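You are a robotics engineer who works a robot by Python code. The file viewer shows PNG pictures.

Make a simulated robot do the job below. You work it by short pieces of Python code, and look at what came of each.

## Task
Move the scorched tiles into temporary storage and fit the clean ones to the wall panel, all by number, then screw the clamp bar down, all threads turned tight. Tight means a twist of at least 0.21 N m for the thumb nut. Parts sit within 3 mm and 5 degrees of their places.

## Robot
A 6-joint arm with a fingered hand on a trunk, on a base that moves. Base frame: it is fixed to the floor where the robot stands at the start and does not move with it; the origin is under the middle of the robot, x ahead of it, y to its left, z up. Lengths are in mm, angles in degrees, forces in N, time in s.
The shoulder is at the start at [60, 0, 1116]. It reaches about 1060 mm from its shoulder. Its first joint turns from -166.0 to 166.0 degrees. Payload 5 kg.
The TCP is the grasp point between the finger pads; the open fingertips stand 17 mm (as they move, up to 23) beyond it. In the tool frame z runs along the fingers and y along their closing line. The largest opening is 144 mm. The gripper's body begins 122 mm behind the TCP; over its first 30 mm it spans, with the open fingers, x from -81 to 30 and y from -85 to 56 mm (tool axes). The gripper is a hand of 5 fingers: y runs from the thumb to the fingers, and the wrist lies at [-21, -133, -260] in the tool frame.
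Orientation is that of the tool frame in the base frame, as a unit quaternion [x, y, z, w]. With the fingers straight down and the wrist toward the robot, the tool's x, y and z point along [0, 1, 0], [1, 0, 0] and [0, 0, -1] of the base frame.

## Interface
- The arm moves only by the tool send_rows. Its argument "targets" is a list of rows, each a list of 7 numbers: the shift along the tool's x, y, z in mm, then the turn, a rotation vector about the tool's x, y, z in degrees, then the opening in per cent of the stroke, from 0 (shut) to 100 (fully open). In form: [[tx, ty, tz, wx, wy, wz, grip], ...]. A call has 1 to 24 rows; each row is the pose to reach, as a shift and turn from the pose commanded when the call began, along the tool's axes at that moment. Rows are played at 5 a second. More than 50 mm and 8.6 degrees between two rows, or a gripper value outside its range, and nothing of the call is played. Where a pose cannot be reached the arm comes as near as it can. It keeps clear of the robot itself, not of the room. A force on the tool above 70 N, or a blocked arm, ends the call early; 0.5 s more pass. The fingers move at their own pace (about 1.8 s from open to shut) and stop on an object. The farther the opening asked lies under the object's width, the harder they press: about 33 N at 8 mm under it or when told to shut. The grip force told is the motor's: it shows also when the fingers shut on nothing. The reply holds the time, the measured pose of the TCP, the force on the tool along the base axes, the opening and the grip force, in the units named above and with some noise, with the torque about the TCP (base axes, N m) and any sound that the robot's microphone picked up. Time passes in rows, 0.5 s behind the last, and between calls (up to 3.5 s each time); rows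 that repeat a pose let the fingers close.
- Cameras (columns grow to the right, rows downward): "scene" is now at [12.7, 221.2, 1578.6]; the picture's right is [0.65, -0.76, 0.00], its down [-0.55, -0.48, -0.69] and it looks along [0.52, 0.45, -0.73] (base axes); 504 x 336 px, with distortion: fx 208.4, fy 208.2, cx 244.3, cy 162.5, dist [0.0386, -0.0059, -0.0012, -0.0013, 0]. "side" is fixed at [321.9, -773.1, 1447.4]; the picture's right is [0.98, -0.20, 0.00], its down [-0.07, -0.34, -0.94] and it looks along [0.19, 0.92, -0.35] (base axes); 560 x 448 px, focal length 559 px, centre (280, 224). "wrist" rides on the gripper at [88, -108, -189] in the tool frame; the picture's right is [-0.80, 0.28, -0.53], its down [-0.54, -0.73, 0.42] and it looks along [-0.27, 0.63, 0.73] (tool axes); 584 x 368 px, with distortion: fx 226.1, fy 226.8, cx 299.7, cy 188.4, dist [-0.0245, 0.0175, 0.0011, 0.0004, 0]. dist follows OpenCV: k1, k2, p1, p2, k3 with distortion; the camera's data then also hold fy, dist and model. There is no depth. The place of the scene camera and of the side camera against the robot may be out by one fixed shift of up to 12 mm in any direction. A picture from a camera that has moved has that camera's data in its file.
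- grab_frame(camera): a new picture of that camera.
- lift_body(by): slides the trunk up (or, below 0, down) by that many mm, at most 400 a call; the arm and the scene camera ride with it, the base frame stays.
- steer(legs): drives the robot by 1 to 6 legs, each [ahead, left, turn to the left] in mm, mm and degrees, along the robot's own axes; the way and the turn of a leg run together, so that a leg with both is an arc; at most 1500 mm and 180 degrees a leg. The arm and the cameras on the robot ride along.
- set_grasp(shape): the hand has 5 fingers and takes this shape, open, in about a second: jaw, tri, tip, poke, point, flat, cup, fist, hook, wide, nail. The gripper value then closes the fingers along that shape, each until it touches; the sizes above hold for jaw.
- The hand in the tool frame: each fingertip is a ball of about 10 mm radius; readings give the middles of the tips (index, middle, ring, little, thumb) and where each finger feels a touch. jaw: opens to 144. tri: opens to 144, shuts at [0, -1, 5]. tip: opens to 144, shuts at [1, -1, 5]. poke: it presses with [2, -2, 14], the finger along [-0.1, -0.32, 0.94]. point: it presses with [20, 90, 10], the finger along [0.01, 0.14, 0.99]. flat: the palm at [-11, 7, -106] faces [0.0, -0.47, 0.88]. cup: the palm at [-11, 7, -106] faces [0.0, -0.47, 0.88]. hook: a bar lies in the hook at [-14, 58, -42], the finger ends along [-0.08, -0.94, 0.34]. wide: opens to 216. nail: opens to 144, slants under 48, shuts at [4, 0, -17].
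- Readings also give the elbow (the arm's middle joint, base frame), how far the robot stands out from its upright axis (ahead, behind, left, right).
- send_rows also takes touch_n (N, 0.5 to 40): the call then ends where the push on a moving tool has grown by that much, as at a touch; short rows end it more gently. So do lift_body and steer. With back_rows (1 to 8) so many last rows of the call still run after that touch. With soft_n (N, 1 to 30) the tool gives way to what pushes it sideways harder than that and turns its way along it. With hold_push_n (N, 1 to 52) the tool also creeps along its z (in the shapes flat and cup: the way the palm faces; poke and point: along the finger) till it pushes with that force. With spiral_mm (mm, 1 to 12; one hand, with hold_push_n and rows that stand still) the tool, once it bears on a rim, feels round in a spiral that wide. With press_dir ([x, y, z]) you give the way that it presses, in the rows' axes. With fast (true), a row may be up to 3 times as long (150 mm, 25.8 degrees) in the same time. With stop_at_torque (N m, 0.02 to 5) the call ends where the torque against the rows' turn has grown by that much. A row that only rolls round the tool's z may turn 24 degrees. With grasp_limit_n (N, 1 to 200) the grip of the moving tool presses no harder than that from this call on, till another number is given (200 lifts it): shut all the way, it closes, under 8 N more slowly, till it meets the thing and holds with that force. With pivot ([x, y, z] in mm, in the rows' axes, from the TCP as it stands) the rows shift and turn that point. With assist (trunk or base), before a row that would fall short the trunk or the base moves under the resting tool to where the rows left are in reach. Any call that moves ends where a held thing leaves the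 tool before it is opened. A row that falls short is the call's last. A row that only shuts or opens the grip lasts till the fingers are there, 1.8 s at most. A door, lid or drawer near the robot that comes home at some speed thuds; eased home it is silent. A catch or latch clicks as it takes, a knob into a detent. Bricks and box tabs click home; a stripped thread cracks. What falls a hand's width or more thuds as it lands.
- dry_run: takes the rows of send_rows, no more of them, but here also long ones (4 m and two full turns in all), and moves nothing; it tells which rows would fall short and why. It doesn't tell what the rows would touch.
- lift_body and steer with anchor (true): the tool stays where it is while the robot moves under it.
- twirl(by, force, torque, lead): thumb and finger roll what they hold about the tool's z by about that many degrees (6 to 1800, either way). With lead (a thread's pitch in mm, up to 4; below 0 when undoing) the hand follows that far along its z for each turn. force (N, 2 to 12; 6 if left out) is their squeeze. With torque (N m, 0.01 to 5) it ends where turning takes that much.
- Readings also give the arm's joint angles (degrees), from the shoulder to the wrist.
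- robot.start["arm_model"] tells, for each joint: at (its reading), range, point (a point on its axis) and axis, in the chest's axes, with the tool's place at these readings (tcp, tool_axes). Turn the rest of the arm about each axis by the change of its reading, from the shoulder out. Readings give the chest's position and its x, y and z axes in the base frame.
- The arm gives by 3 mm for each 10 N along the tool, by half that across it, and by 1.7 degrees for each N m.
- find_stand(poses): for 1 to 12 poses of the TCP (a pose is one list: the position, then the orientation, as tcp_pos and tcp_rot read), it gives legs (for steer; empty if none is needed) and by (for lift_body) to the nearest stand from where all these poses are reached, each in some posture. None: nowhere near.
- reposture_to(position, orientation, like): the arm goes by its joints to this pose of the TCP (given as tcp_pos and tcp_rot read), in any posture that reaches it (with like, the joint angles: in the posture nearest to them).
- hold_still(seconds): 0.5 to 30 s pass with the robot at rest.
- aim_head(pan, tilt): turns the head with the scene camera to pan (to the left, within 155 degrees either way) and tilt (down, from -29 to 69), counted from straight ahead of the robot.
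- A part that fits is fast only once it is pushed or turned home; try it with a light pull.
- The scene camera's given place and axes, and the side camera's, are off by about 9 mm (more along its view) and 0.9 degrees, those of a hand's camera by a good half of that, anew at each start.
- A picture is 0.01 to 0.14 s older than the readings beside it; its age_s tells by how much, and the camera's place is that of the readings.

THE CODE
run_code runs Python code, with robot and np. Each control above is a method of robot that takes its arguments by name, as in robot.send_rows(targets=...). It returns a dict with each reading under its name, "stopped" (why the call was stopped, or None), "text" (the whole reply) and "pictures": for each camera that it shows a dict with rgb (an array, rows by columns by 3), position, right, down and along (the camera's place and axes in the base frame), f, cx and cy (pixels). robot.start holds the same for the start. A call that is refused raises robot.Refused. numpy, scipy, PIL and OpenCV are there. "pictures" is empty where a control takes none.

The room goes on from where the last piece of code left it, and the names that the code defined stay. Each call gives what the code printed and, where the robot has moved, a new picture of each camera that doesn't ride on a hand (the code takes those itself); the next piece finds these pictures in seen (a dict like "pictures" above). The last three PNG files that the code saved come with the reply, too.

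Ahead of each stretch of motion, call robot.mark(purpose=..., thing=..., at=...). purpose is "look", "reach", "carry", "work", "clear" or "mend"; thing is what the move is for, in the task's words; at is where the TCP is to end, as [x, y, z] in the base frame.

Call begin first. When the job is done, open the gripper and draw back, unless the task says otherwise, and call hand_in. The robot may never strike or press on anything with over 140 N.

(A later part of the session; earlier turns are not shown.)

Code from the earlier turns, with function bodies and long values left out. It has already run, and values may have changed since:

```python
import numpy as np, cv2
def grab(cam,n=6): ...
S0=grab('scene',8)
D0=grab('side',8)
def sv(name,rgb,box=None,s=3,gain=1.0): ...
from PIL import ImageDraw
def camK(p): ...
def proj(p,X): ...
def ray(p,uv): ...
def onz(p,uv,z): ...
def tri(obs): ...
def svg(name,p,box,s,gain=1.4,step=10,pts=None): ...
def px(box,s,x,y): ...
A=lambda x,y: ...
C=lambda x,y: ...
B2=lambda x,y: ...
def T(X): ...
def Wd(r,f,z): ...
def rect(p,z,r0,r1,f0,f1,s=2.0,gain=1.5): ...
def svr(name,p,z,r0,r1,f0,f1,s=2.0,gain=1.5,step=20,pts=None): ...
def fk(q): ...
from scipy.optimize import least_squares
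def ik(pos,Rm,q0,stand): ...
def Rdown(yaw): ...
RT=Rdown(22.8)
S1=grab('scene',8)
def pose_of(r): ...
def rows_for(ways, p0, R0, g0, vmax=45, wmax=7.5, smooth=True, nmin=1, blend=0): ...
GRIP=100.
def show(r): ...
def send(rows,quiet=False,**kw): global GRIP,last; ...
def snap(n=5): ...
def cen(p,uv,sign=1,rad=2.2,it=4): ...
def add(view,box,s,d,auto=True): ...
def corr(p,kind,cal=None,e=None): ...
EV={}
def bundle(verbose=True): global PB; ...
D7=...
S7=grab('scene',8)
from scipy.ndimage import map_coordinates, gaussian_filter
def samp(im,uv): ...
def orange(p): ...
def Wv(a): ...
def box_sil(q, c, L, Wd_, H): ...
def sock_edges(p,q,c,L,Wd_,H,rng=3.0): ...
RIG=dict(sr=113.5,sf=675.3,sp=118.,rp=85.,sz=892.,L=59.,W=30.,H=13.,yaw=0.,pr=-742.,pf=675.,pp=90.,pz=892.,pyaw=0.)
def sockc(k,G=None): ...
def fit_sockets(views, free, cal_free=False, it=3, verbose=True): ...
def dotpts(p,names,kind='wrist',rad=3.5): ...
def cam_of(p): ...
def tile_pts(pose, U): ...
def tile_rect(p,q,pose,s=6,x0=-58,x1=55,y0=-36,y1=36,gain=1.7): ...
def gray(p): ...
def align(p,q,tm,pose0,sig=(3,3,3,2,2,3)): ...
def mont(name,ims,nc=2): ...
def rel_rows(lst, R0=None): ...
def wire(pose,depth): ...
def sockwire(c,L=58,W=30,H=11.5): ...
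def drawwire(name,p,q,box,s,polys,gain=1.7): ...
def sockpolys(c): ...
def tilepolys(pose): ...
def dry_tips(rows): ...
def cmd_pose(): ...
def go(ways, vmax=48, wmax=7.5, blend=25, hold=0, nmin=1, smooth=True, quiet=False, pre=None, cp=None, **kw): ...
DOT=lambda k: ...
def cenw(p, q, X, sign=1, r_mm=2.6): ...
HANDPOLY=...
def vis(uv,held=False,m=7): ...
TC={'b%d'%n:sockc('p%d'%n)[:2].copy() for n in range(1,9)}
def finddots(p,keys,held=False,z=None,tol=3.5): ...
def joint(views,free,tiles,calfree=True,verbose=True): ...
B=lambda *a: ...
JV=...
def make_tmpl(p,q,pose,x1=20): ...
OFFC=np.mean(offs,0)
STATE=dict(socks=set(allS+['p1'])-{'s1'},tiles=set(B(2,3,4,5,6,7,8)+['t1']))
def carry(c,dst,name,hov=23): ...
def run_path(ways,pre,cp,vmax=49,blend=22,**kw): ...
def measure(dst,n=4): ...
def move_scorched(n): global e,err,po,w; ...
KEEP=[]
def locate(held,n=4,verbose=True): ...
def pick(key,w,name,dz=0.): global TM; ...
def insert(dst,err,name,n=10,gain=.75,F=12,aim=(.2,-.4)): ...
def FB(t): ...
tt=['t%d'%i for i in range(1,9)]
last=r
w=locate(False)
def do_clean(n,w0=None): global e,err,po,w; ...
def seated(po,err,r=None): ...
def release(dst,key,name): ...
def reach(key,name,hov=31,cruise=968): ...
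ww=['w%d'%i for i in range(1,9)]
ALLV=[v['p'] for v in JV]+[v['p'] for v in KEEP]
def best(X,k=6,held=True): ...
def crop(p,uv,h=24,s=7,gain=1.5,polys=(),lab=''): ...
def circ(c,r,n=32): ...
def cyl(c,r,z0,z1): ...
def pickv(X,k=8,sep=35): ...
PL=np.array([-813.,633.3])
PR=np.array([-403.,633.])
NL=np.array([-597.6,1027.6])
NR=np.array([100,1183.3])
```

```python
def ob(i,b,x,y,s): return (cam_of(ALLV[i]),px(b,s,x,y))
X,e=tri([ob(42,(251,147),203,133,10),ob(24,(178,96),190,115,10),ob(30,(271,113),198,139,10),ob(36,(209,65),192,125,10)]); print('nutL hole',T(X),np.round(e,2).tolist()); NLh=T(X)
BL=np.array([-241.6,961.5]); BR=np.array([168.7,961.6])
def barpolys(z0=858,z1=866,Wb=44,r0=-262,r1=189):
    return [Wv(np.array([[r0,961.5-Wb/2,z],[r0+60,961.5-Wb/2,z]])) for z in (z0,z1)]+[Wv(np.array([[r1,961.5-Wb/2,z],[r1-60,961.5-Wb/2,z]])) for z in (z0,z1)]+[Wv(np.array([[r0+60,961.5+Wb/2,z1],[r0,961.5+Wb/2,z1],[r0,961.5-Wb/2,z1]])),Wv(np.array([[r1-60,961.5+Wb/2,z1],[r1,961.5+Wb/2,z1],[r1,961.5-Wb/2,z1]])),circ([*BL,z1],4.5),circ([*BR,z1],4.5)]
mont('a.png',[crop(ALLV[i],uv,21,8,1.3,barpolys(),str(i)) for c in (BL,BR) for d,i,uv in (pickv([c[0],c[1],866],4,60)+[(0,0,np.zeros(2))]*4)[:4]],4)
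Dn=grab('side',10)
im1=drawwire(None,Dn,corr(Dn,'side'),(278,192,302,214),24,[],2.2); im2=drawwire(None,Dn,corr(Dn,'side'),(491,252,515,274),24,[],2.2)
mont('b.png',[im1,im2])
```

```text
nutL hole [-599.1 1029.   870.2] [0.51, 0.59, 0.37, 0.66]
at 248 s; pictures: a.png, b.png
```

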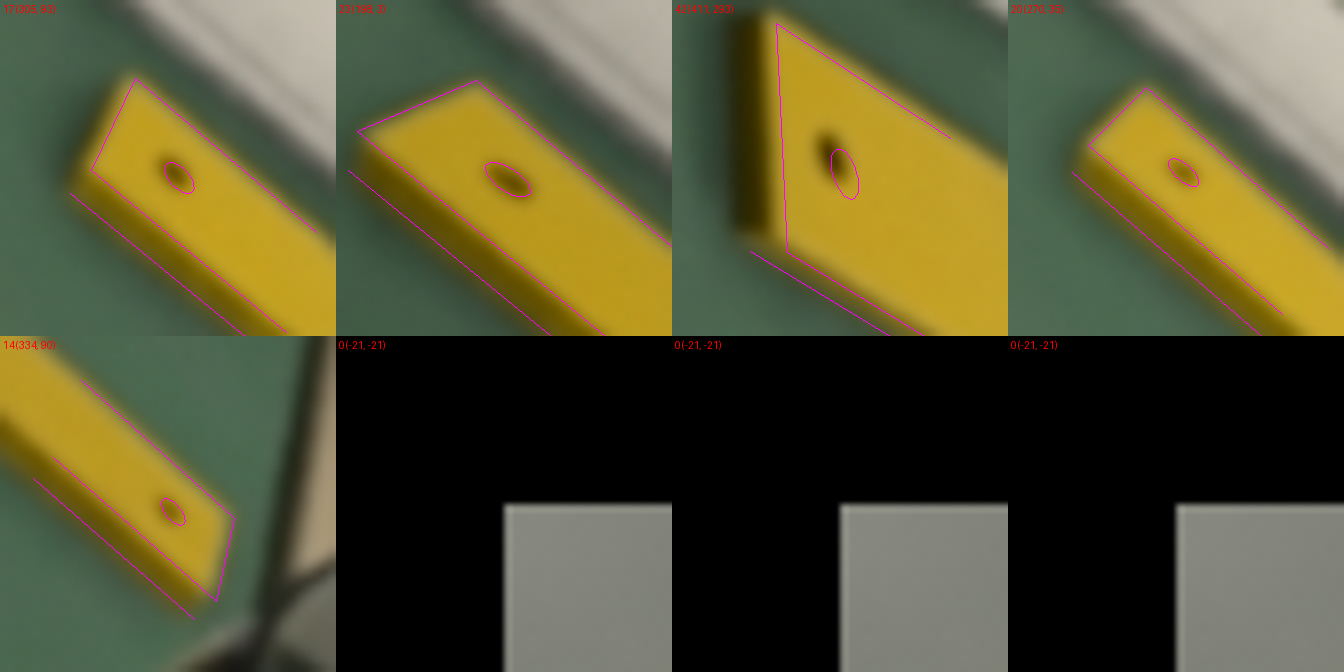

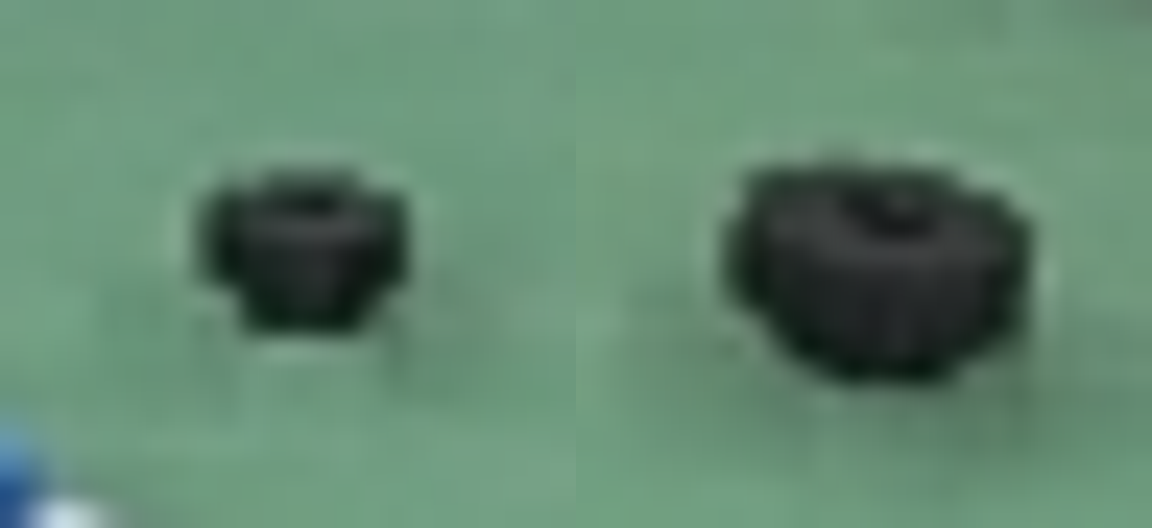

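```python
X,e=tri([ob(17,(305,93),174,174,8),ob(23,(198,2),172,180,8),ob(42,(411,233),159,157,8),ob(20,(270,25),176,174,8)]); print('barL hole',T(X),np.round(e,2).tolist())
print('barR hole',T(onz(cam_of(ALLV[14]),[px((334,90),8,171,511-336)],X[2])))
s0=corr(S0,'scene',e=EV['S0']); d0=corr(D0,'side'); s1=corr(S1,'scene',e=EV['S1'])
a_=lambda x,y:px((250,65),10,x,y); b_=lambda x,y:px((315,120),7,x,y); c_=lambda x,y:px((0,0),2.5,x,y)
for nm,o in dict(TL=(a_(183,77),b_(305,62),c_(486,146)),TR=(a_(1043,181),b_(1121,236),c_(702,125)),BR=(a_(858,798),b_(783,1008),c_(714,283)),BL=(a_(80,652),b_(27,685),c_(514,313))).items():
    X,e=tri(list(zip((s0,d0,s1),o))); print(nm,T(X),np.round(e,1).tolist())
print('sheet base back corner',T(onz(d0,[b_(1105,890)],859)))
print('table front corners',T(onz(d0,[(105.5,211),(316,386)],857.5)),T(onz(s1,[c_(173,633)],857.5)))
Sn=grab('scene',6)
svg('a.png',Dn,(0,150,170,448),3,1.5,20)
svg('b.png',S7,(180,170,420,336),5,1.6,20)
svg('c.png',Dn,(270,330,450,448),6,1.6,20)
```

```text
barL hole [-252.1 1037.9  846.3] [30.81, 25.53, 42.91, 6.61]
barR hole [[ 180.  1002.   846.3]]
TL [-436.7 1168.5 1114.9] [0.7, 0.8, 1.1]
TR [ -19.  1181.4 1116.5] [1.4, 0.5, 1.2]
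BR [ -12.9 1031.8  854.5] [2.6, 0.8, 2.1]
BL [-437.3 1022.3  853.9] [2.6, 0.5, 2.8]
sheet base back corner [[  -9.7 1208.6  859. ]]
table front corners [[-861.9  496.5  857.5]
 [ 223.7  496.2  857.5]] [[-881.1  497.8  857.5]]
at 248 s; pictures: a.png, b.png, c.png
```

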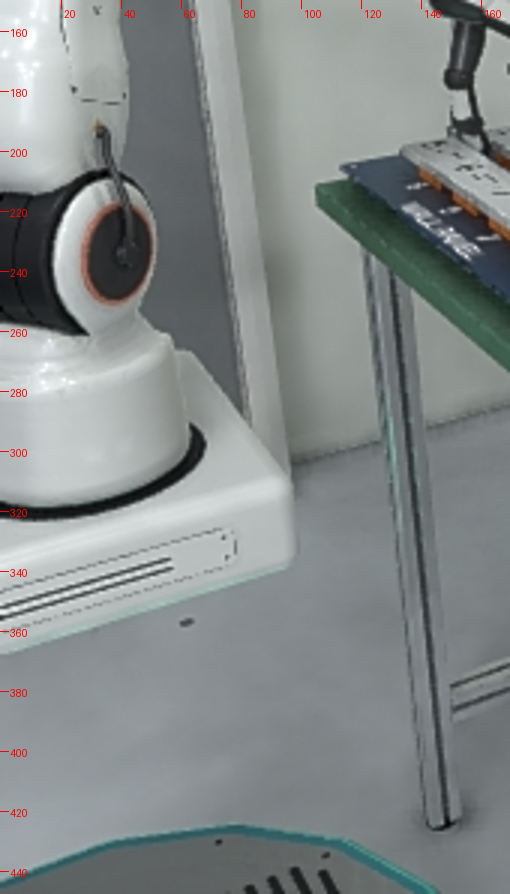

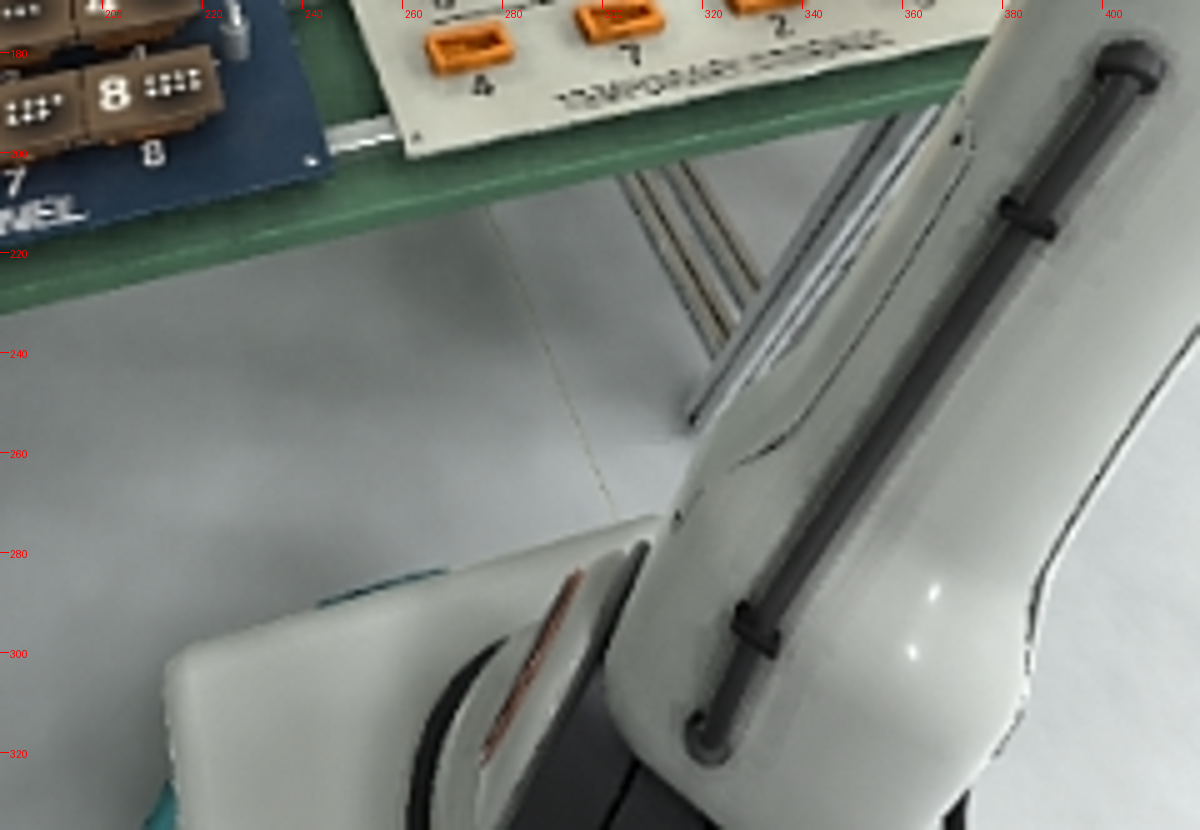

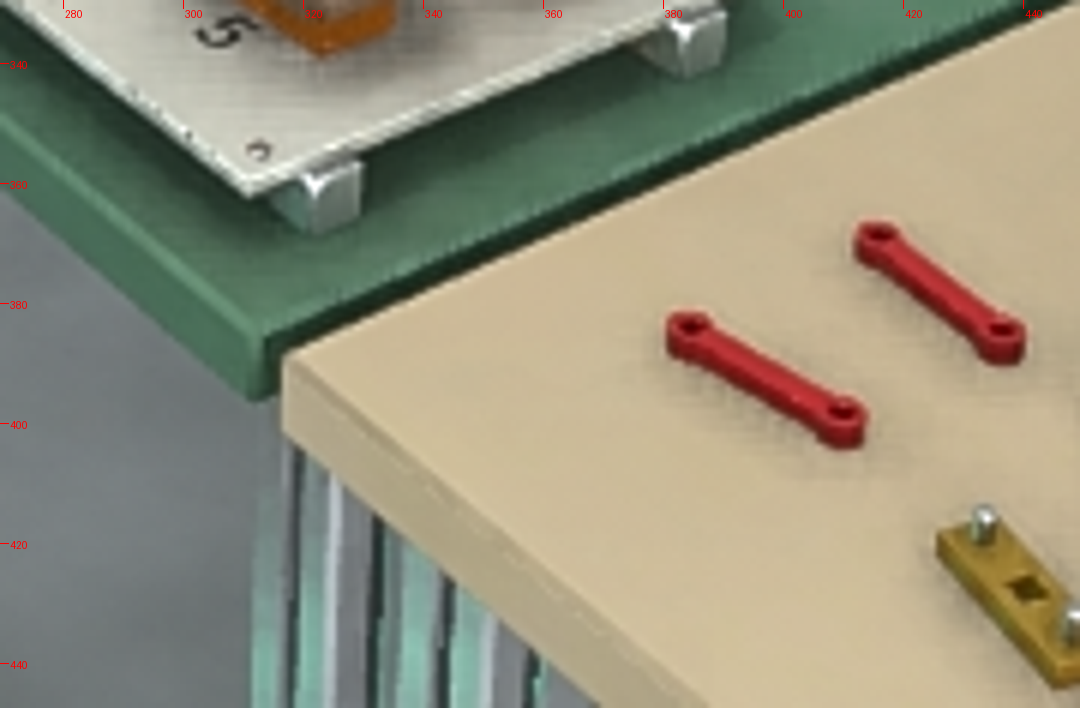

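```python
def dark_cen(p,X,rad=7):
    return cenw(p,cam_of(p),X,-1)
obs=[]
for d,i,uv in pickv([-242,962,866],8,40):
    u,con,ds=cenw(ALLV[i],cam_of(ALLV[i]),Wd(-242,962,866),-1); obs.append((cam_of(ALLV[i]),u)); print(i,round(d),con.round(),np.round(ds,1))
X,e=tri(obs); print('barL hole',T(X),np.round(e,1).tolist()); BLh=T(X)
obs=[]
for i,p in enumerate(ALLV):
    q=cam_of(p); Xg=Wd(168,962,866)
    if (Xg-q['position'])@q['along']>50 and vis(proj(q,Xg)[0],True):
        u,con,ds=cenw(p,q,Xg,-1); print('R',i,T(onz(q,[u],BLh[2]))[0],con.round(),np.round(ds,1))
s7=corr(S7,'scene'); d7=corr(D7,'side')
svg('a.png',D7,(0,230,140,400),6,1.3,10)
print('leg foot',T(onz(s7,[(317.5,254.5)],0)), T(onz(d0,[(147,425)],0)))
for z in (740,760,780,800): print(z,T(onz(s7,[(214.5,300),(310,273)],z)).tolist(),T(onz(d7,[(79,290),(108,327)],z)).tolist())
```

```text
17 457 21.0 [1.4 1.8]
23 476 20.0 [1.4 1.8]
42 480 28.0 [4.  1.8]
20 526 17.0 [0.8 1.8]
11 531 13.0 [0.7 1.9]
39 578 27.0 [4.7 1.7]
barL hole [-242.2  964.1  864.3] [0.7, 0.4, 0.6, 0.6, 0.4, 1.1]
R 13 [167.4 964.1 864.3] 18.0 [1.8 1.7]
R 14 [168.3 963.9 864.3] 12.0 [1.8 2. ]
leg foot [[164.7 553.1   0. ]] [[-847.8  552.8    0. ]]
740 [[-509.1620305178969, 306.7804330058061, 740.0], [-202.4966677929192, 303.6367739760471, 740.0]] [[-597.6913193971992, 323.1490100364452, 740.0], [-362.7578597279893, 324.69559559274524, 740.0]]
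760 [[-507.88818750032146, 302.464095652446, 760.0], [-209.62440833172113, 299.40656214327595, 760.0]] [[-556.9187123198614, 314.02427185382265, 760.0], [-328.6662740209395, 315.526875717744, 760.0]]
780 [[-506.6143444827463, 298.14775829908604, 780.0], [-216.752148870523, 295.1763503105048, 780.0]] [[-516.1461052425238, 304.8995336712002, 780.0], [-294.5746883138898, 306.35815584274286, 780.0]]
800 [[-505.34050146517086, 293.83142094572594, 800.0], [-223.87988940932485, 290.94613847773365, 800.0]] [[-475.3734981651857, 295.77479548857747, 800.0], [-260.4831026068402, 297.1894359677417, 800.0]]
at 248 s; pictures: a.png
```

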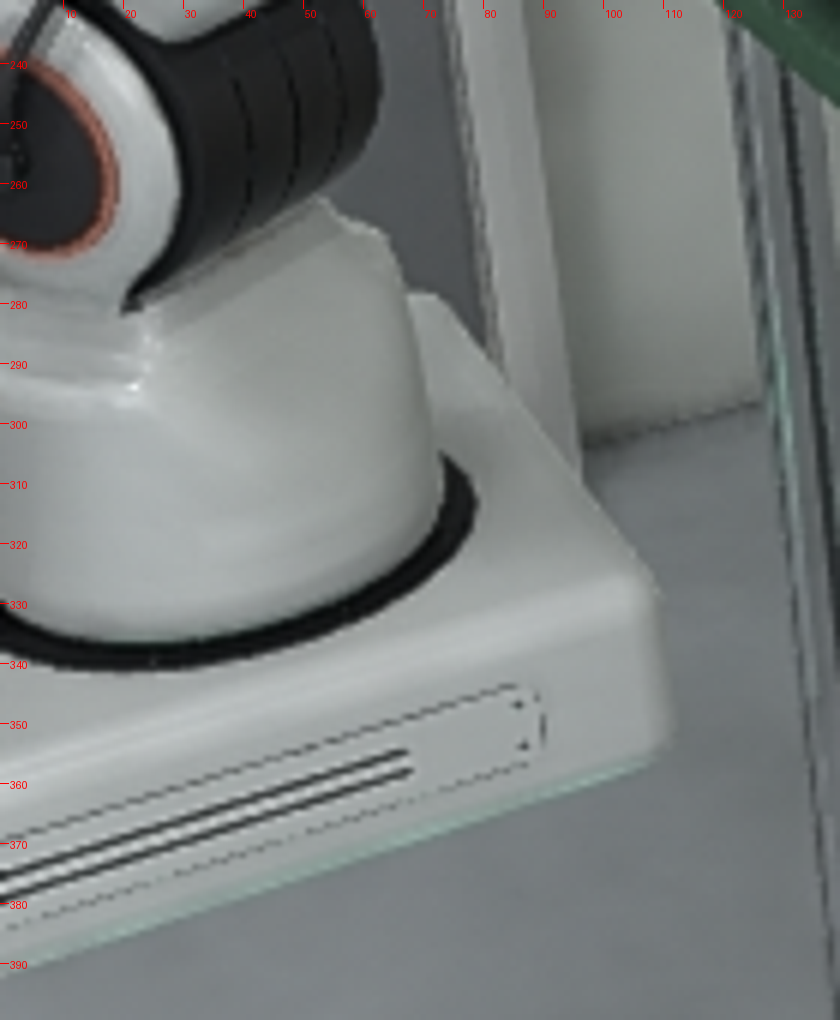

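```python
def chk(r,f,zc,lst,q0=(-30,20,0,90,-40,50,30)):
    X=Wd(r,f,0); q=np.array(q0,float); print('stand',r,f,zc)
    for nm,v,yaw in lst:
        q,e,pts=ik(Wd(*v),Rdown(22.8+yaw),q,(X[0],X[1],22.8,zc)); print('  ',nm,q,round(e,1),'elbow',T(pts[3]).round())
lst=[('start',(-440,845,965),0),('barH',(-37,964,900),0),('bar',(-37,964,868),0),('barUp',(-37,930,980),0),('mid',(-300,720,980),0),('barP',(-608,633,960),0),('barP',(-608,633,925),0),
 ('nLh',(-599,1029,920),20),('nL',(-599,1029,868),20),('poL',(-813,633,965),20),('poL',(-813,633,935),0),('mid',(-300,800,970),0),('nRh',(100,1184,920),0),('nR',(100,1184,868),0),('mid',(50,900,970),0),('poR',(-403,633,965),0),('poR',(-403,633,935),0)]
for zc in (1003,1060): chk(-105,280,zc,lst)
```

```text
stand -105 280 1003
   start [-40.4   8.9   0.  103.8 -48.1  50.2  47.9] 0.0 elbow [-163.  412. 1347.]
   barH [ 10.1  14.3   0.  106.4   8.4  27.1 -29.1] 0.0 elbow [ -81.  464. 1336.]
   bar [ 10.1  16.6   0.  108.2  12.7  22.5 -31.2] 0.0 elbow [ -79.  477. 1331.]
   barUp [ 10.9   4.7   0.  106.6   2.2  38.1 -28.7] 0.0 elbow [ -90.  407. 1353.]
   mid [-35.5 -22.    0.  132.3 -44.2  49.6  40.7] 0.0 elbow [ -47.  263. 1346.]
   barP [-71.8  12.5   0.   99.9 -60.7  72.3  69.8] 0.0 elbow [-212.  377. 1340.]
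   barP [-71.8  14.4   0.  102.7 -61.1  68.1  74.7] 0.0 elbow [-222.  380. 1336.]
   nLh [-37.   51.9   0.   45.1 -28.7  56.2   8. ] 0.0 elbow [-285.  582. 1191.]
   nL [-37.   53.    0.   50.3 -28.2  48.8  12.5] 0.0 elbow [-288.  585. 1185.]
   poL [-74.9  39.7   0.   59.4 -54.2  73.2  45.6] 0.0 elbow [-350.  408. 1251.]
   poL [-77.   49.5   0.   47.1 -64.4  91.9  56.2] 0.0 elbow [-390.  407. 1203.]
   mid [-28.3  -9.8   0.  123.4 -39.8  42.3  36.2] 0.0 elbow [ -93.  322. 1358.]
   nRh [ 17.6  65.4   0.   20.9  -6.7  68.8 -39.6] 0.0 elbow [  -1.  663. 1115.]
   nR [ 17.6  62.9   0.   32.7  -1.7  57.8 -38.7] 0.0 elbow [  -3.  658. 1129.]
   mid [ 22.3   4.5   0.  108.2  13.2  40.3 -48.3] 0.0 elbow [ -78.  403. 1353.]
   poR [-60.3 -17.9   0.  131.3 -57.5  63.   64. ] 0.0 elbow [ -41.  305. 1352.]
   poR [-60.3 -15.9   0.  134.1 -58.6  58.7  69.4] 0.0 elbow [ -51.  311. 1354.]
stand -105 280 1060
   start [-40.4  12.2   0.  108.1 -51.6  43.1  57.1] 0.0 elbow [-176.  427. 1398.]
   barH [ 10.1  18.7   0.  109.3  17.   19.  -33.9] 0.0 elbow [ -77.  489. 1383.]
   bar [ 10.1  21.7   0.  110.4  24.6  14.8 -39.6] 0.0 elbow [ -74.  505. 1374.]
   barUp [ 10.9   7.8   0.  111.3   7.9  29.2 -30.1] 0.0 elbow [ -87.  426. 1405.]
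   mid [-35.5 -18.3   0.  137.9 -48.2  40.6  51.5] 0.0 elbow [ -60.  281. 1408.]
   barP [-71.8  15.7   0.  104.1 -61.6  65.6  77.9] 0.0 elbow [-230.  383. 1390.]
   barP [-71.8  18.3   0.  106.1 -62.6  61.7  83. ] 0.0 elbow [-244.  387. 1384.]
   nLh [-37.   53.2   0.   50.7 -28.1  48.1  12.9] 0.0 elbow [-288.  586. 1241.]
   nL [-37.   55.7   0.   53.7 -28.3  42.   17.1] 0.0 elbow [-292.  592. 1227.]
   poL [-74.8  41.2   0.   65.  -54.3  66.1  52.7] 0.0 elbow [-356.  409. 1301.]
   poL [-77.   50.7   0.   53.  -62.8  84.6  63.5] 0.0 elbow [-394.  408. 1254.]
   mid [-28.3  -5.9   0.  128.2 -44.7  33.7  47.1] 0.0 elbow [-104.  343. 1416.]
   nRh [ 17.6  62.9   0.   33.4  -1.3  57.1 -38.7] 0.0 elbow [  -3.  658. 1186.]
   nR [ 17.6  64.3   0.   38.1   2.2  50.  -38.7] 0.0 elbow [  -2.  661. 1178.]
   mid [ 22.3   7.9   0.  112.7  21.2  32.  -52.8] 0.0 elbow [ -70.  421. 1405.]
   poR [-60.3 -13.7   0.  136.4 -60.2  54.9  74.7] 0.0 elbow [ -63.  318. 1413.]
   poR [-60.2 -10.8   0.  138.5 -62.7  50.8  81.2] 0.0 elbow [ -79.  327. 1415.]
at 248 s; pictures: none, as the robot has not moved
```

```python
robot.mark(purpose='clear',thing='clean tile 1',at=list(Wd(-738,680,968)))
r=send(rel_rows([(0,0,8,43),(0,0,26,43),(2,1,48,43),(8,4,60,43)]))
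robot.mark(purpose='reach',thing='clamp bar',at=list(Wd(-37,964,874)))
cur=T(np.r_[last['chest position'][:2],0]); print(cur)
r=robot.steer(legs=[[278-cur[1],-(-105-cur[0]),0]]); last=r; show(r); print(r['robot x, y, heading'],T(r['chest position']))
assert r['stopped'] is None
r=run_path([(Wd(-120,940,950),RT,39),(Wd(-37,964,900),RT,39)],[],cmd_pose(),blend=40)
WB=snap(6); WB['ev']=np.zeros(6)
joint([dict(p=WB,socks=[],tiles=tt)],[],[],False)
svg('a.png',WB,(0,0,584,368),2,1.4,50)
svr('b.png',cam_of(WB),865.5,-280,200,920,1010,3,1.3,20)
```

```text
t 249.5 T [-733.4  681.7  966.3] rot [-0.19, -0.13, -0.05] F [-1.4  0.4 -0.2] M [-0.05, -0.06, -0.02] w 61.8 gf 0.1 stop None
    ["joints allow a turn about the tool's z of: [110.0, -30.0]"]
[-411.8  110.4    0. ]
t 252.0 T [-428.6  848.5  966.6] rot [-0.16, 0.03, 0.04] F [-0.  -0.9 -0.4] M [-0.03, 0.03, -0.03] w 61.8 gf 0.0 stop None
[213.2, 203.8, 22.7] [-108.5  276.9 1002.5]
t 254.6 T [-38.9 962.8 899.9] rot [-0.22, 0.13, -0.12] F [-0.4  0.1  0.1] M [-0.0, -0.01, 0.0] w 57.4 gf 0.0 stop None
    ["joints allow a turn about the tool's z of: [0.0, 0.0]"]
  ev [0. 0. 0.] [0.0, 0.0, 0.0] {} 0
  rms 0.0 max 0.0
at 255 s; pictures: scene, side, a.png, b.png
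```

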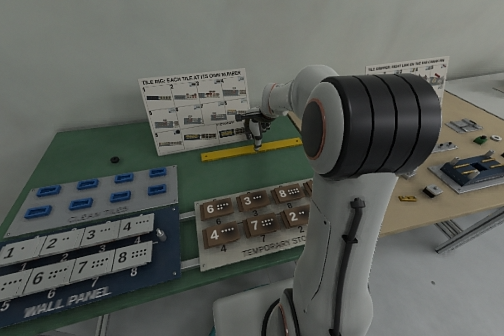

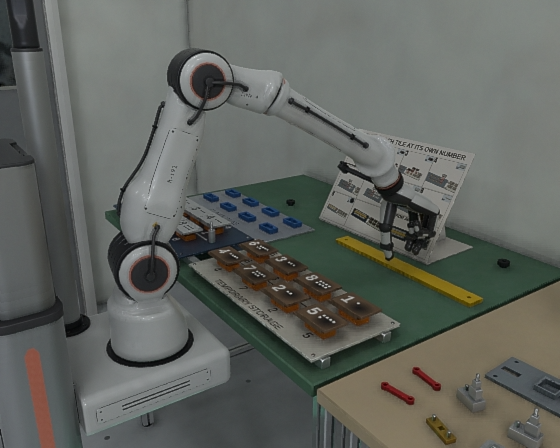

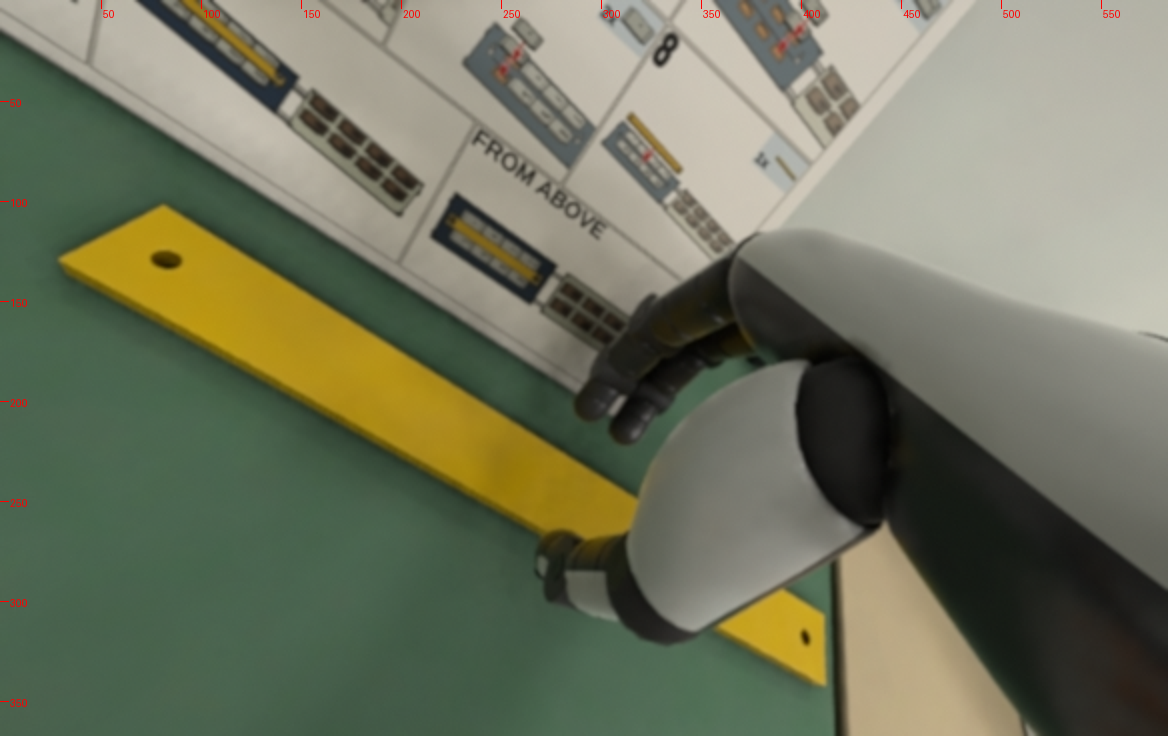

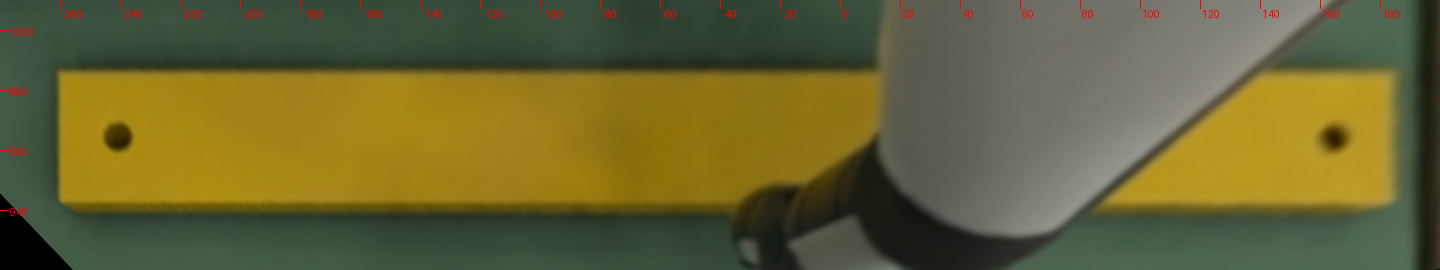

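```python
BAR=dict(W=44.,L=450.,Tk=8.)
def yellow(p): a=np.asarray(p['rgb'],float); return a[...,0]-a[...,2]
def hole_px(p,q,pose,sx):
    xx,yy=np.meshgrid(np.arange(-9,9.01,.3),np.arange(-9,9.01,.3)); c=np.array([205.*sx,0,0]); g=np.asarray(p['rgb'],float)[...,0]; rr=np.hypot(xx,yy); m=np.clip(8.5-rr,0,1)
    for _ in range(12):
        a=samp(g,proj(q,tile_pts(pose,(c+np.stack([xx,yy,0*xx],-1)).reshape(-1,3)))).reshape(xx.shape)
        bg=np.median(a[(rr>7)&(rr<9)]); dk=np.clip((bg-a)/bg-.12,0,.25)*m
        c=c+np.array([(dk*xx).sum(),(dk*yy).sum(),0])/dk.sum()
    return proj(q,tile_pts(pose,[c]))[0],2*np.sqrt((dk>.125).sum()*.09/np.pi)
def bar_edges(p,q,pose,rng=3.):
    Y=np.asarray(p['rgb'],float); Y=Y[...,0]-Y[...,2]; out=[]; ts=np.arange(-rng-2,rng+2.01,.25)
    cand=[((x,1,0),(0,1,0)) for x in np.arange(-215,216,6.)]+[((x,-1,-1),(0,-1,0)) for x in np.arange(-215,216,6.)]
    cand+=[((-225,y,0),(-1,0,0)) for y in np.arange(-.7,.71,.2)]+[((225,y,0),(1,0,0)) for y in np.arange(-.7,.71,.2)]
    for u,nn in cand:
        U=np.array(u)*[1,BAR['W']/2,BAR['Tk']]; tn=np.array([nn[1],-nn[0],0.])
        uv,u2,u3=proj(q,tile_pts(pose,[U,U+tn,U+np.array(nn)]))
        if not vis(uv,False,6) or cv2.pointPolygonTest(HANDPOLY,(float(uv[0]),float(uv[1])),True)>-6: continue
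        t=(u2-uv)/np.linalg.norm(u2-uv); n=np.array([t[1],-t[0]]); n*=np.sign(n@(u3-uv))
        pr=samp(Y,uv+ts[:,None]*n); g=-np.gradient(gaussian_filter(pr,2)); g[np.abs(ts)>rng]=0; i=np.argmax(g)
        if abs(ts[i])>rng-.3 or g[i]<3: continue
        tt=ts[i]+.25*.5*(g[i-1]-g[i+1])/(g[i-1]-2*g[i]+g[i+1])
        out.append((np.array(u,float),n,uv+tt*n))
    return out
def fit_bar(p,pose0,sig,freeW=False,bottom=False,verbose=True):
    q=cam_of(p); pose=np.array(pose0,float)
    for it in range(3):
        hs=[hole_px(p,q,pose,s) for s in (-1,1)]; E=[e for e in bar_edges(p,q,pose,4 if it==0 else 2.5) if (bottom or e[0][2]==0)] if it else []
        def res(x):
            out=[((proj(q,tile_pts(x,[[-205,0,0],[205,0,0]]))-np.array([h[0] for h in hs]))/.15).ravel(),(x[:6]-pose0)/np.array(sig)]
            if E:
                U=np.array([e[0] for e in E])*[1,x[6]/2,x[7]]; U[np.abs(U[:,0])>224,0]*=x[8]/450
                out.append(((proj(q,tile_pts(x,U))-np.array([e[2] for e in E]))*np.array([e[1] for e in E])).sum(1)/.6)
            out.append((x[6:]-[BAR['W'],BAR['Tk'],BAR['L']])/(3 if freeW else .01))
            return np.concatenate(out)
        s=least_squares(res,np.r_[pose,BAR['W'],BAR['Tk'],BAR['L']],loss='soft_l1'); pose=s.x[:6]
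    if freeW: BAR.update(W=s.x[6],Tk=s.x[7],L=s.x[8])
    H=T(tile_pts(pose,[[-205,0,0],[205,0,0]]))
    if verbose: print('bar',pose.round(2).tolist(),'holes',H.round(2).tolist(),'dia',[round(h[1],1) for h in hs],'rms',np.sqrt(np.mean(s.fun**2)).round(2),len(E),s.fun[:4].round(1),{k:round(v,2) for k,v in BAR.items()} if freeW else '','sd',np.sqrt(np.diag(np.linalg.inv(s.jac.T@s.jac)))[:6].round(2).tolist())
    return pose,H
bp,H=fit_bar(WB,np.array([-38,964.5,863.5,0,0,0]),[5,5,5,.15,.15,3],True,True)
q=cam_of(WB); g=T(q['position']+camK(q)[2].T@OFFC); print('grasp point now',g,'tcp',T(WB['tcp'][0]))
```

```text
bar [-36.73, 965.39, 863.17, 0.0, 0.13, 0.06] holes [[-241.73, 965.19, 863.64], [168.27, 965.6, 862.71]] dia [np.float64(9.7), np.float64(9.6)] rms 0.28 107 [-0.3  0.3  0.2 -1.1] {'W': np.float64(44.52), 'L': np.float64(449.91), 'Tk': np.float64(7.3)} sd [0.52, 0.2, 0.32, 0.15, 0.17, 0.08]
grasp point now [-36.4 963.2 902.2] tcp [-38.9 962.8 899.9]
at 255 s; pictures: none, as the robot has not moved
```

```python
r=send(rel_rows([(-.2,1.6,z,39) for z in (-5,-12,-19,-23,-25,-26.5,-28,-29.5,-31,-32.5,-34)]),touch_n=2.5); print(r['fingertips'])
w=snap(4); w['ev']=np.zeros(6); q=cam_of(w); g=T(q['position']+camK(q)[2].T@OFFC)
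bp1,H=fit_bar(w,bp,[5,5,5,.15,.15,3]); print('bar rel grasp point',bp1[:3]-g)
svg('a.png',w,(200,150,400,330),5,1.6,50)
D_=grab('side',5); svg('b.png',D_,(370,215,450,285),12,1.5)
```

```text
t 257.7 T [-35.4 965.9 867.3] rot [-0.16, 0.03, -0.12] F [ 0.  -0.2  2.9] M [-0.05, 0.0, -0.01] w 57.1 gf 0.1 stop None
    ['touch: [[18.2, 39.3, 17.2], -, -, -, [5.1, -44.6, 17.3]]', "joints allow a turn about the tool's z of: [0.0, 0.0]"]
[[12.3, 37.8, 5.6], [-11.8, 38.6, 4.3], [-36.7, -9.6, -79.5], [-50.4, -12.5, -88.2], [-0.3, -39.2, 3.3]]
bar [-36.18, 964.71, 865.01, -0.0, 0.1, 0.08] holes [[-241.18, 964.43, 865.36], [168.82, 964.99, 864.67]] dia [np.float64(9.7), np.float64(9.6)] rms 0.15 56 [-0.2  0.2  0.1 -0.3]  sd [0.44, 0.14, 0.19, 0.14, 0.12, 0.08]
bar rel grasp point [-1.6 -0.3 -6.1]
at 258 s; pictures: scene, side, a.png, b.png
```

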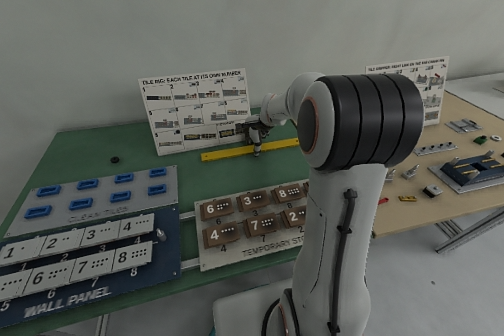

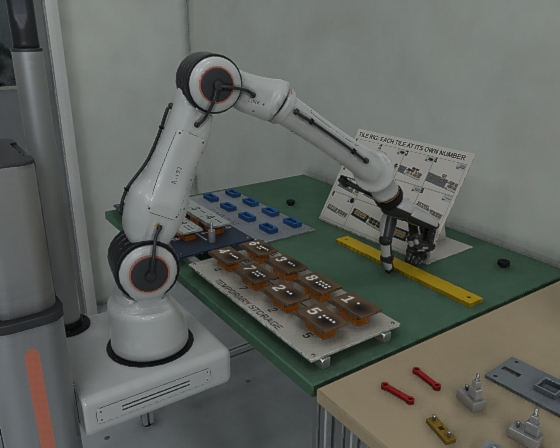

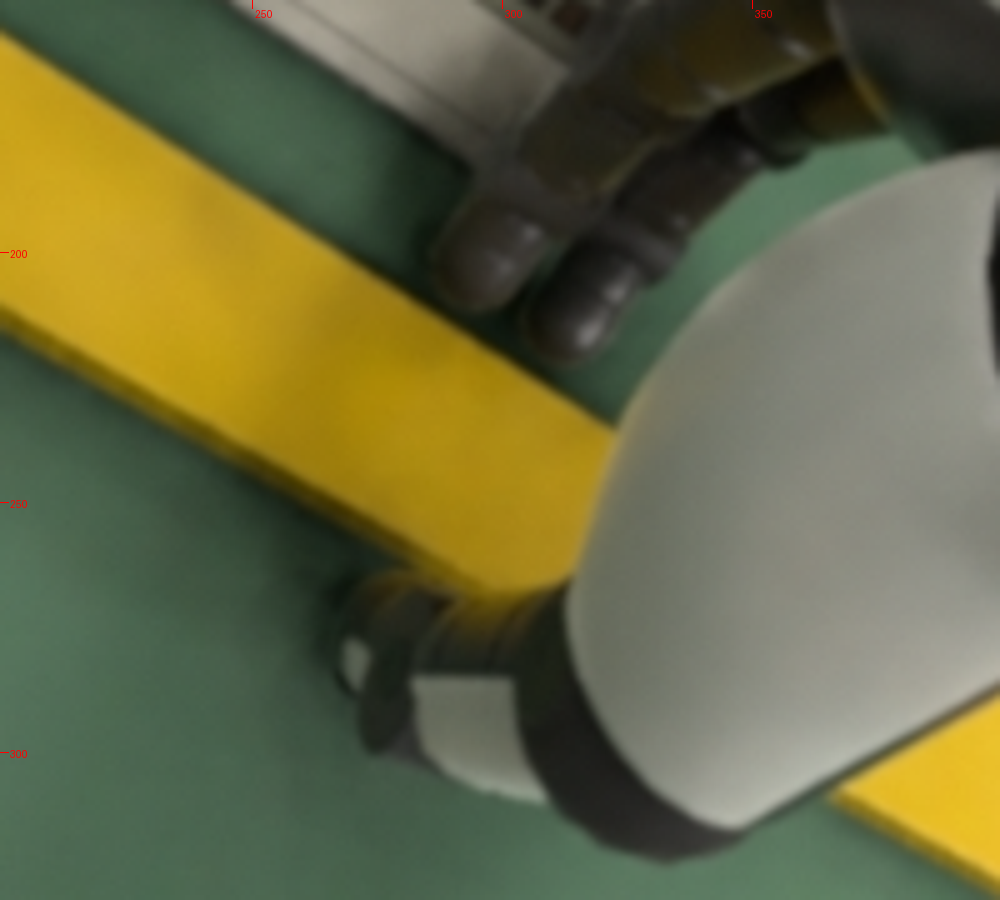

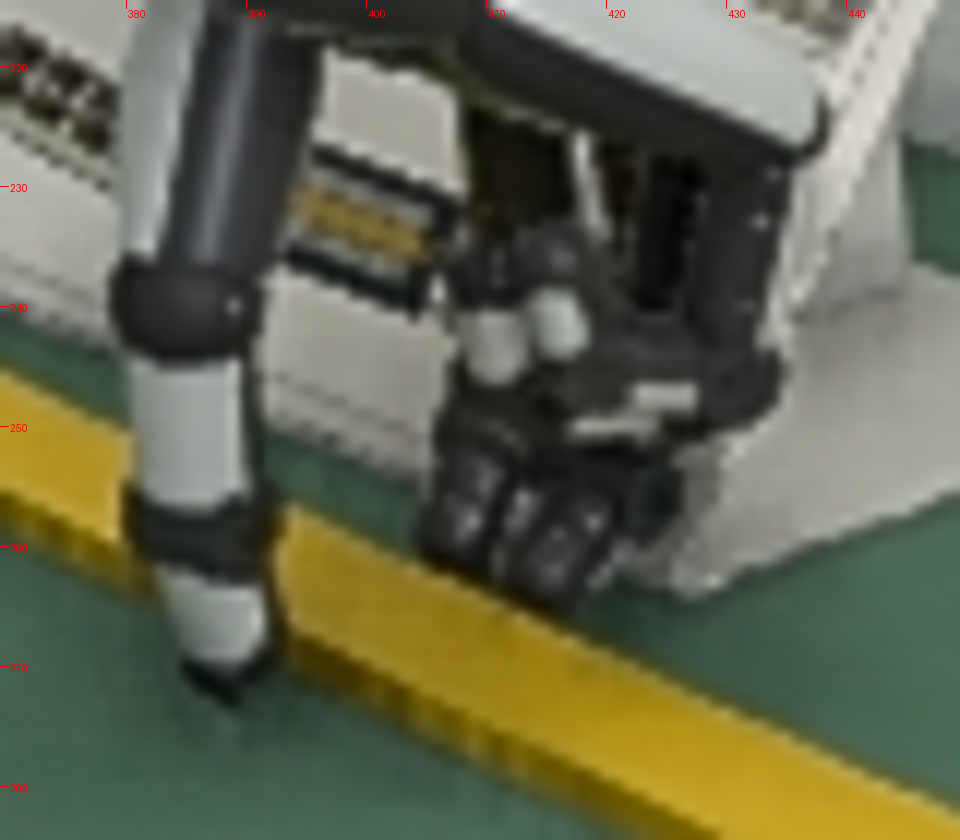

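```python
r=send([[0,0,0,0,0,0,15]]*5,grasp_limit_n=20,hold_push_n=3); print(r['fingertips'])
w=snap(4); w['ev']=np.zeros(6); q=cam_of(w); g=T(q['position']+camK(q)[2].T@OFFC)
bp1,H=fit_bar(w,bp,[5,5,5,1,1,3]); print('bar rel grasp point',bp1[:3]-g)
svg('a.png',w,(200,150,400,330),5,1.6,50)
D_=grab('side',5); svg('b.png',D_,(370,215,450,285),12,1.5)
```

```text
t 259.2 T [-35.6 966.  867.4] rot [-0.16, 0.03, -0.21] F [0.9 0.4 2.8] M [-0.06, 0.03, -0.05] w 37.4 gf 20.0 stop None
    ['mean force: [0.53, -0.49, 3.08]', 'touch: [[13.2, 20.8, 7.7], [-12.0, 20.8, 7.7], -, -, [0.5, -23.2, 7.9]]', "joints allow a turn about the tool's z of: [0.0, 0.0]"]
[[12.7, 27.2, 6.4], [-11.6, 27.5, 5.0], [-35.3, -8.7, -88.3], [-51.2, -10.1, -96.6], [0.2, -29.0, 4.1]]
bar [-36.27, 963.47, 863.64, 0.04, 0.14, -0.03] holes [[-241.27, 963.57, 864.15], [168.73, 963.37, 863.13]] dia [np.float64(9.7), np.float64(9.6)] rms 0.16 58 [-0.1 -0.   0.1 -0.3]  sd [0.68, 0.18, 0.28, 0.45, 0.19, 0.11]
bar rel grasp point [-1.  -1.3 -6.6]
at 259 s; pictures: scene, side, a.png, b.png
```

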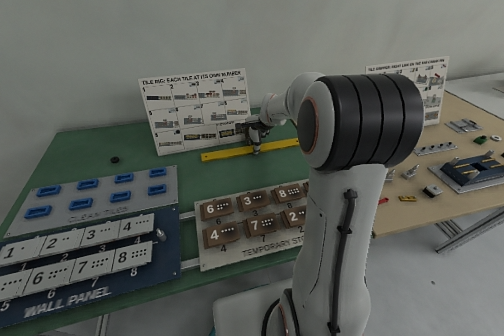

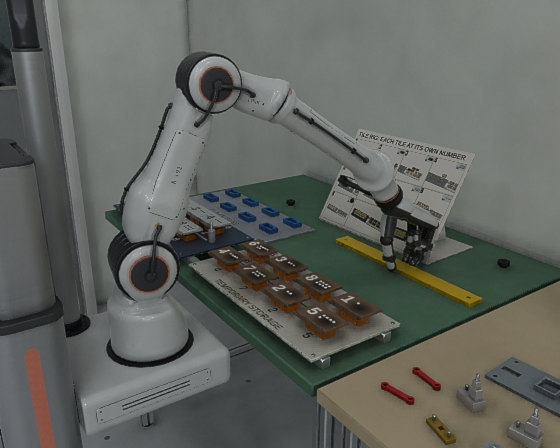

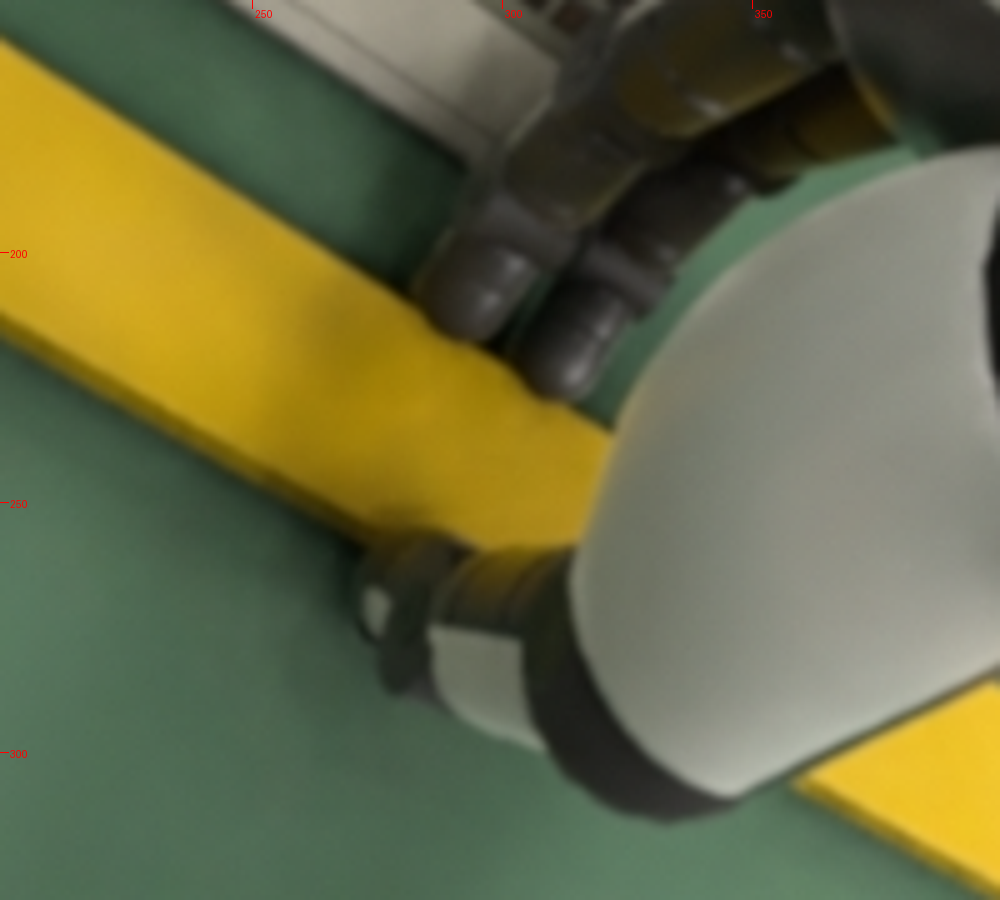

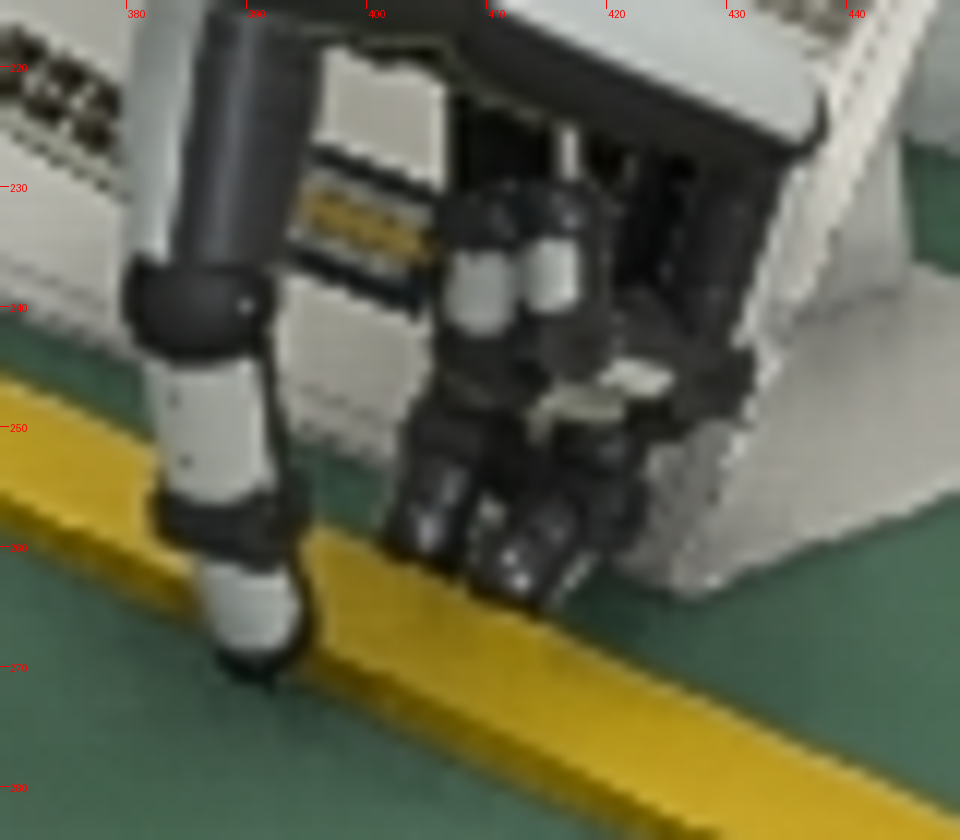

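```python
robot.mark(purpose='carry',thing='clamp bar',at=list(Wd(-608,633,926)))
r=send(rel_rows([(0,0,z,15) for z in (3,7,13,21,30,38)])); print(r['fingertips'])
w=snap(4); w['ev']=np.zeros(6); q=cam_of(w); g=T(q['position']+camK(q)[2].T@OFFC)
bp1,H=fit_bar(w,np.r_[g+[-1,-1.3,-6.6],0,0,0],[3,3,3,2,2,2]); print('bar rel grasp point',bp1[:3]-g)
svg('a.png',w,(0,0,584,368),2,1.4,50)
```

```text
t 260.8 T [-35.4 964.8 884.1] rot [-0.16, 0.03, -0.12] F [ 0.1  0.6 -0.2] M [0.01, -0.02, -0.01] w 16.6 gf 20.0 stop stopped in row 6: the held thing left the tool; the commanded pose is now the measured one
    ["joints allow a turn about the tool's z of: [0.0, 0.0]", 'stopped in row 6: the held thing left the tool; the commanded pose is now the measured one']
[[10.8, 13.9, 3.7], [-13.2, 14.0, 3.1], [-35.0, -9.5, -82.8], [-51.4, -11.4, -90.8], [0.6, -7.7, 1.4]]
bar [-30.39, 972.2, 875.99, 0.24, -0.95, -1.49] holes [[-235.29, 977.54, 872.61], [174.51, 966.86, 879.37]] dia [np.float64(2.7), np.float64(11.8)] rms 1.06 2 [-0.  0.  0.  0.]  sd [1.79, 0.51, 0.82, 1.95, 0.55, 0.33]
bar rel grasp point [  4.5   7.4 -12.8]
at 261 s; pictures: scene, side, a.png
```

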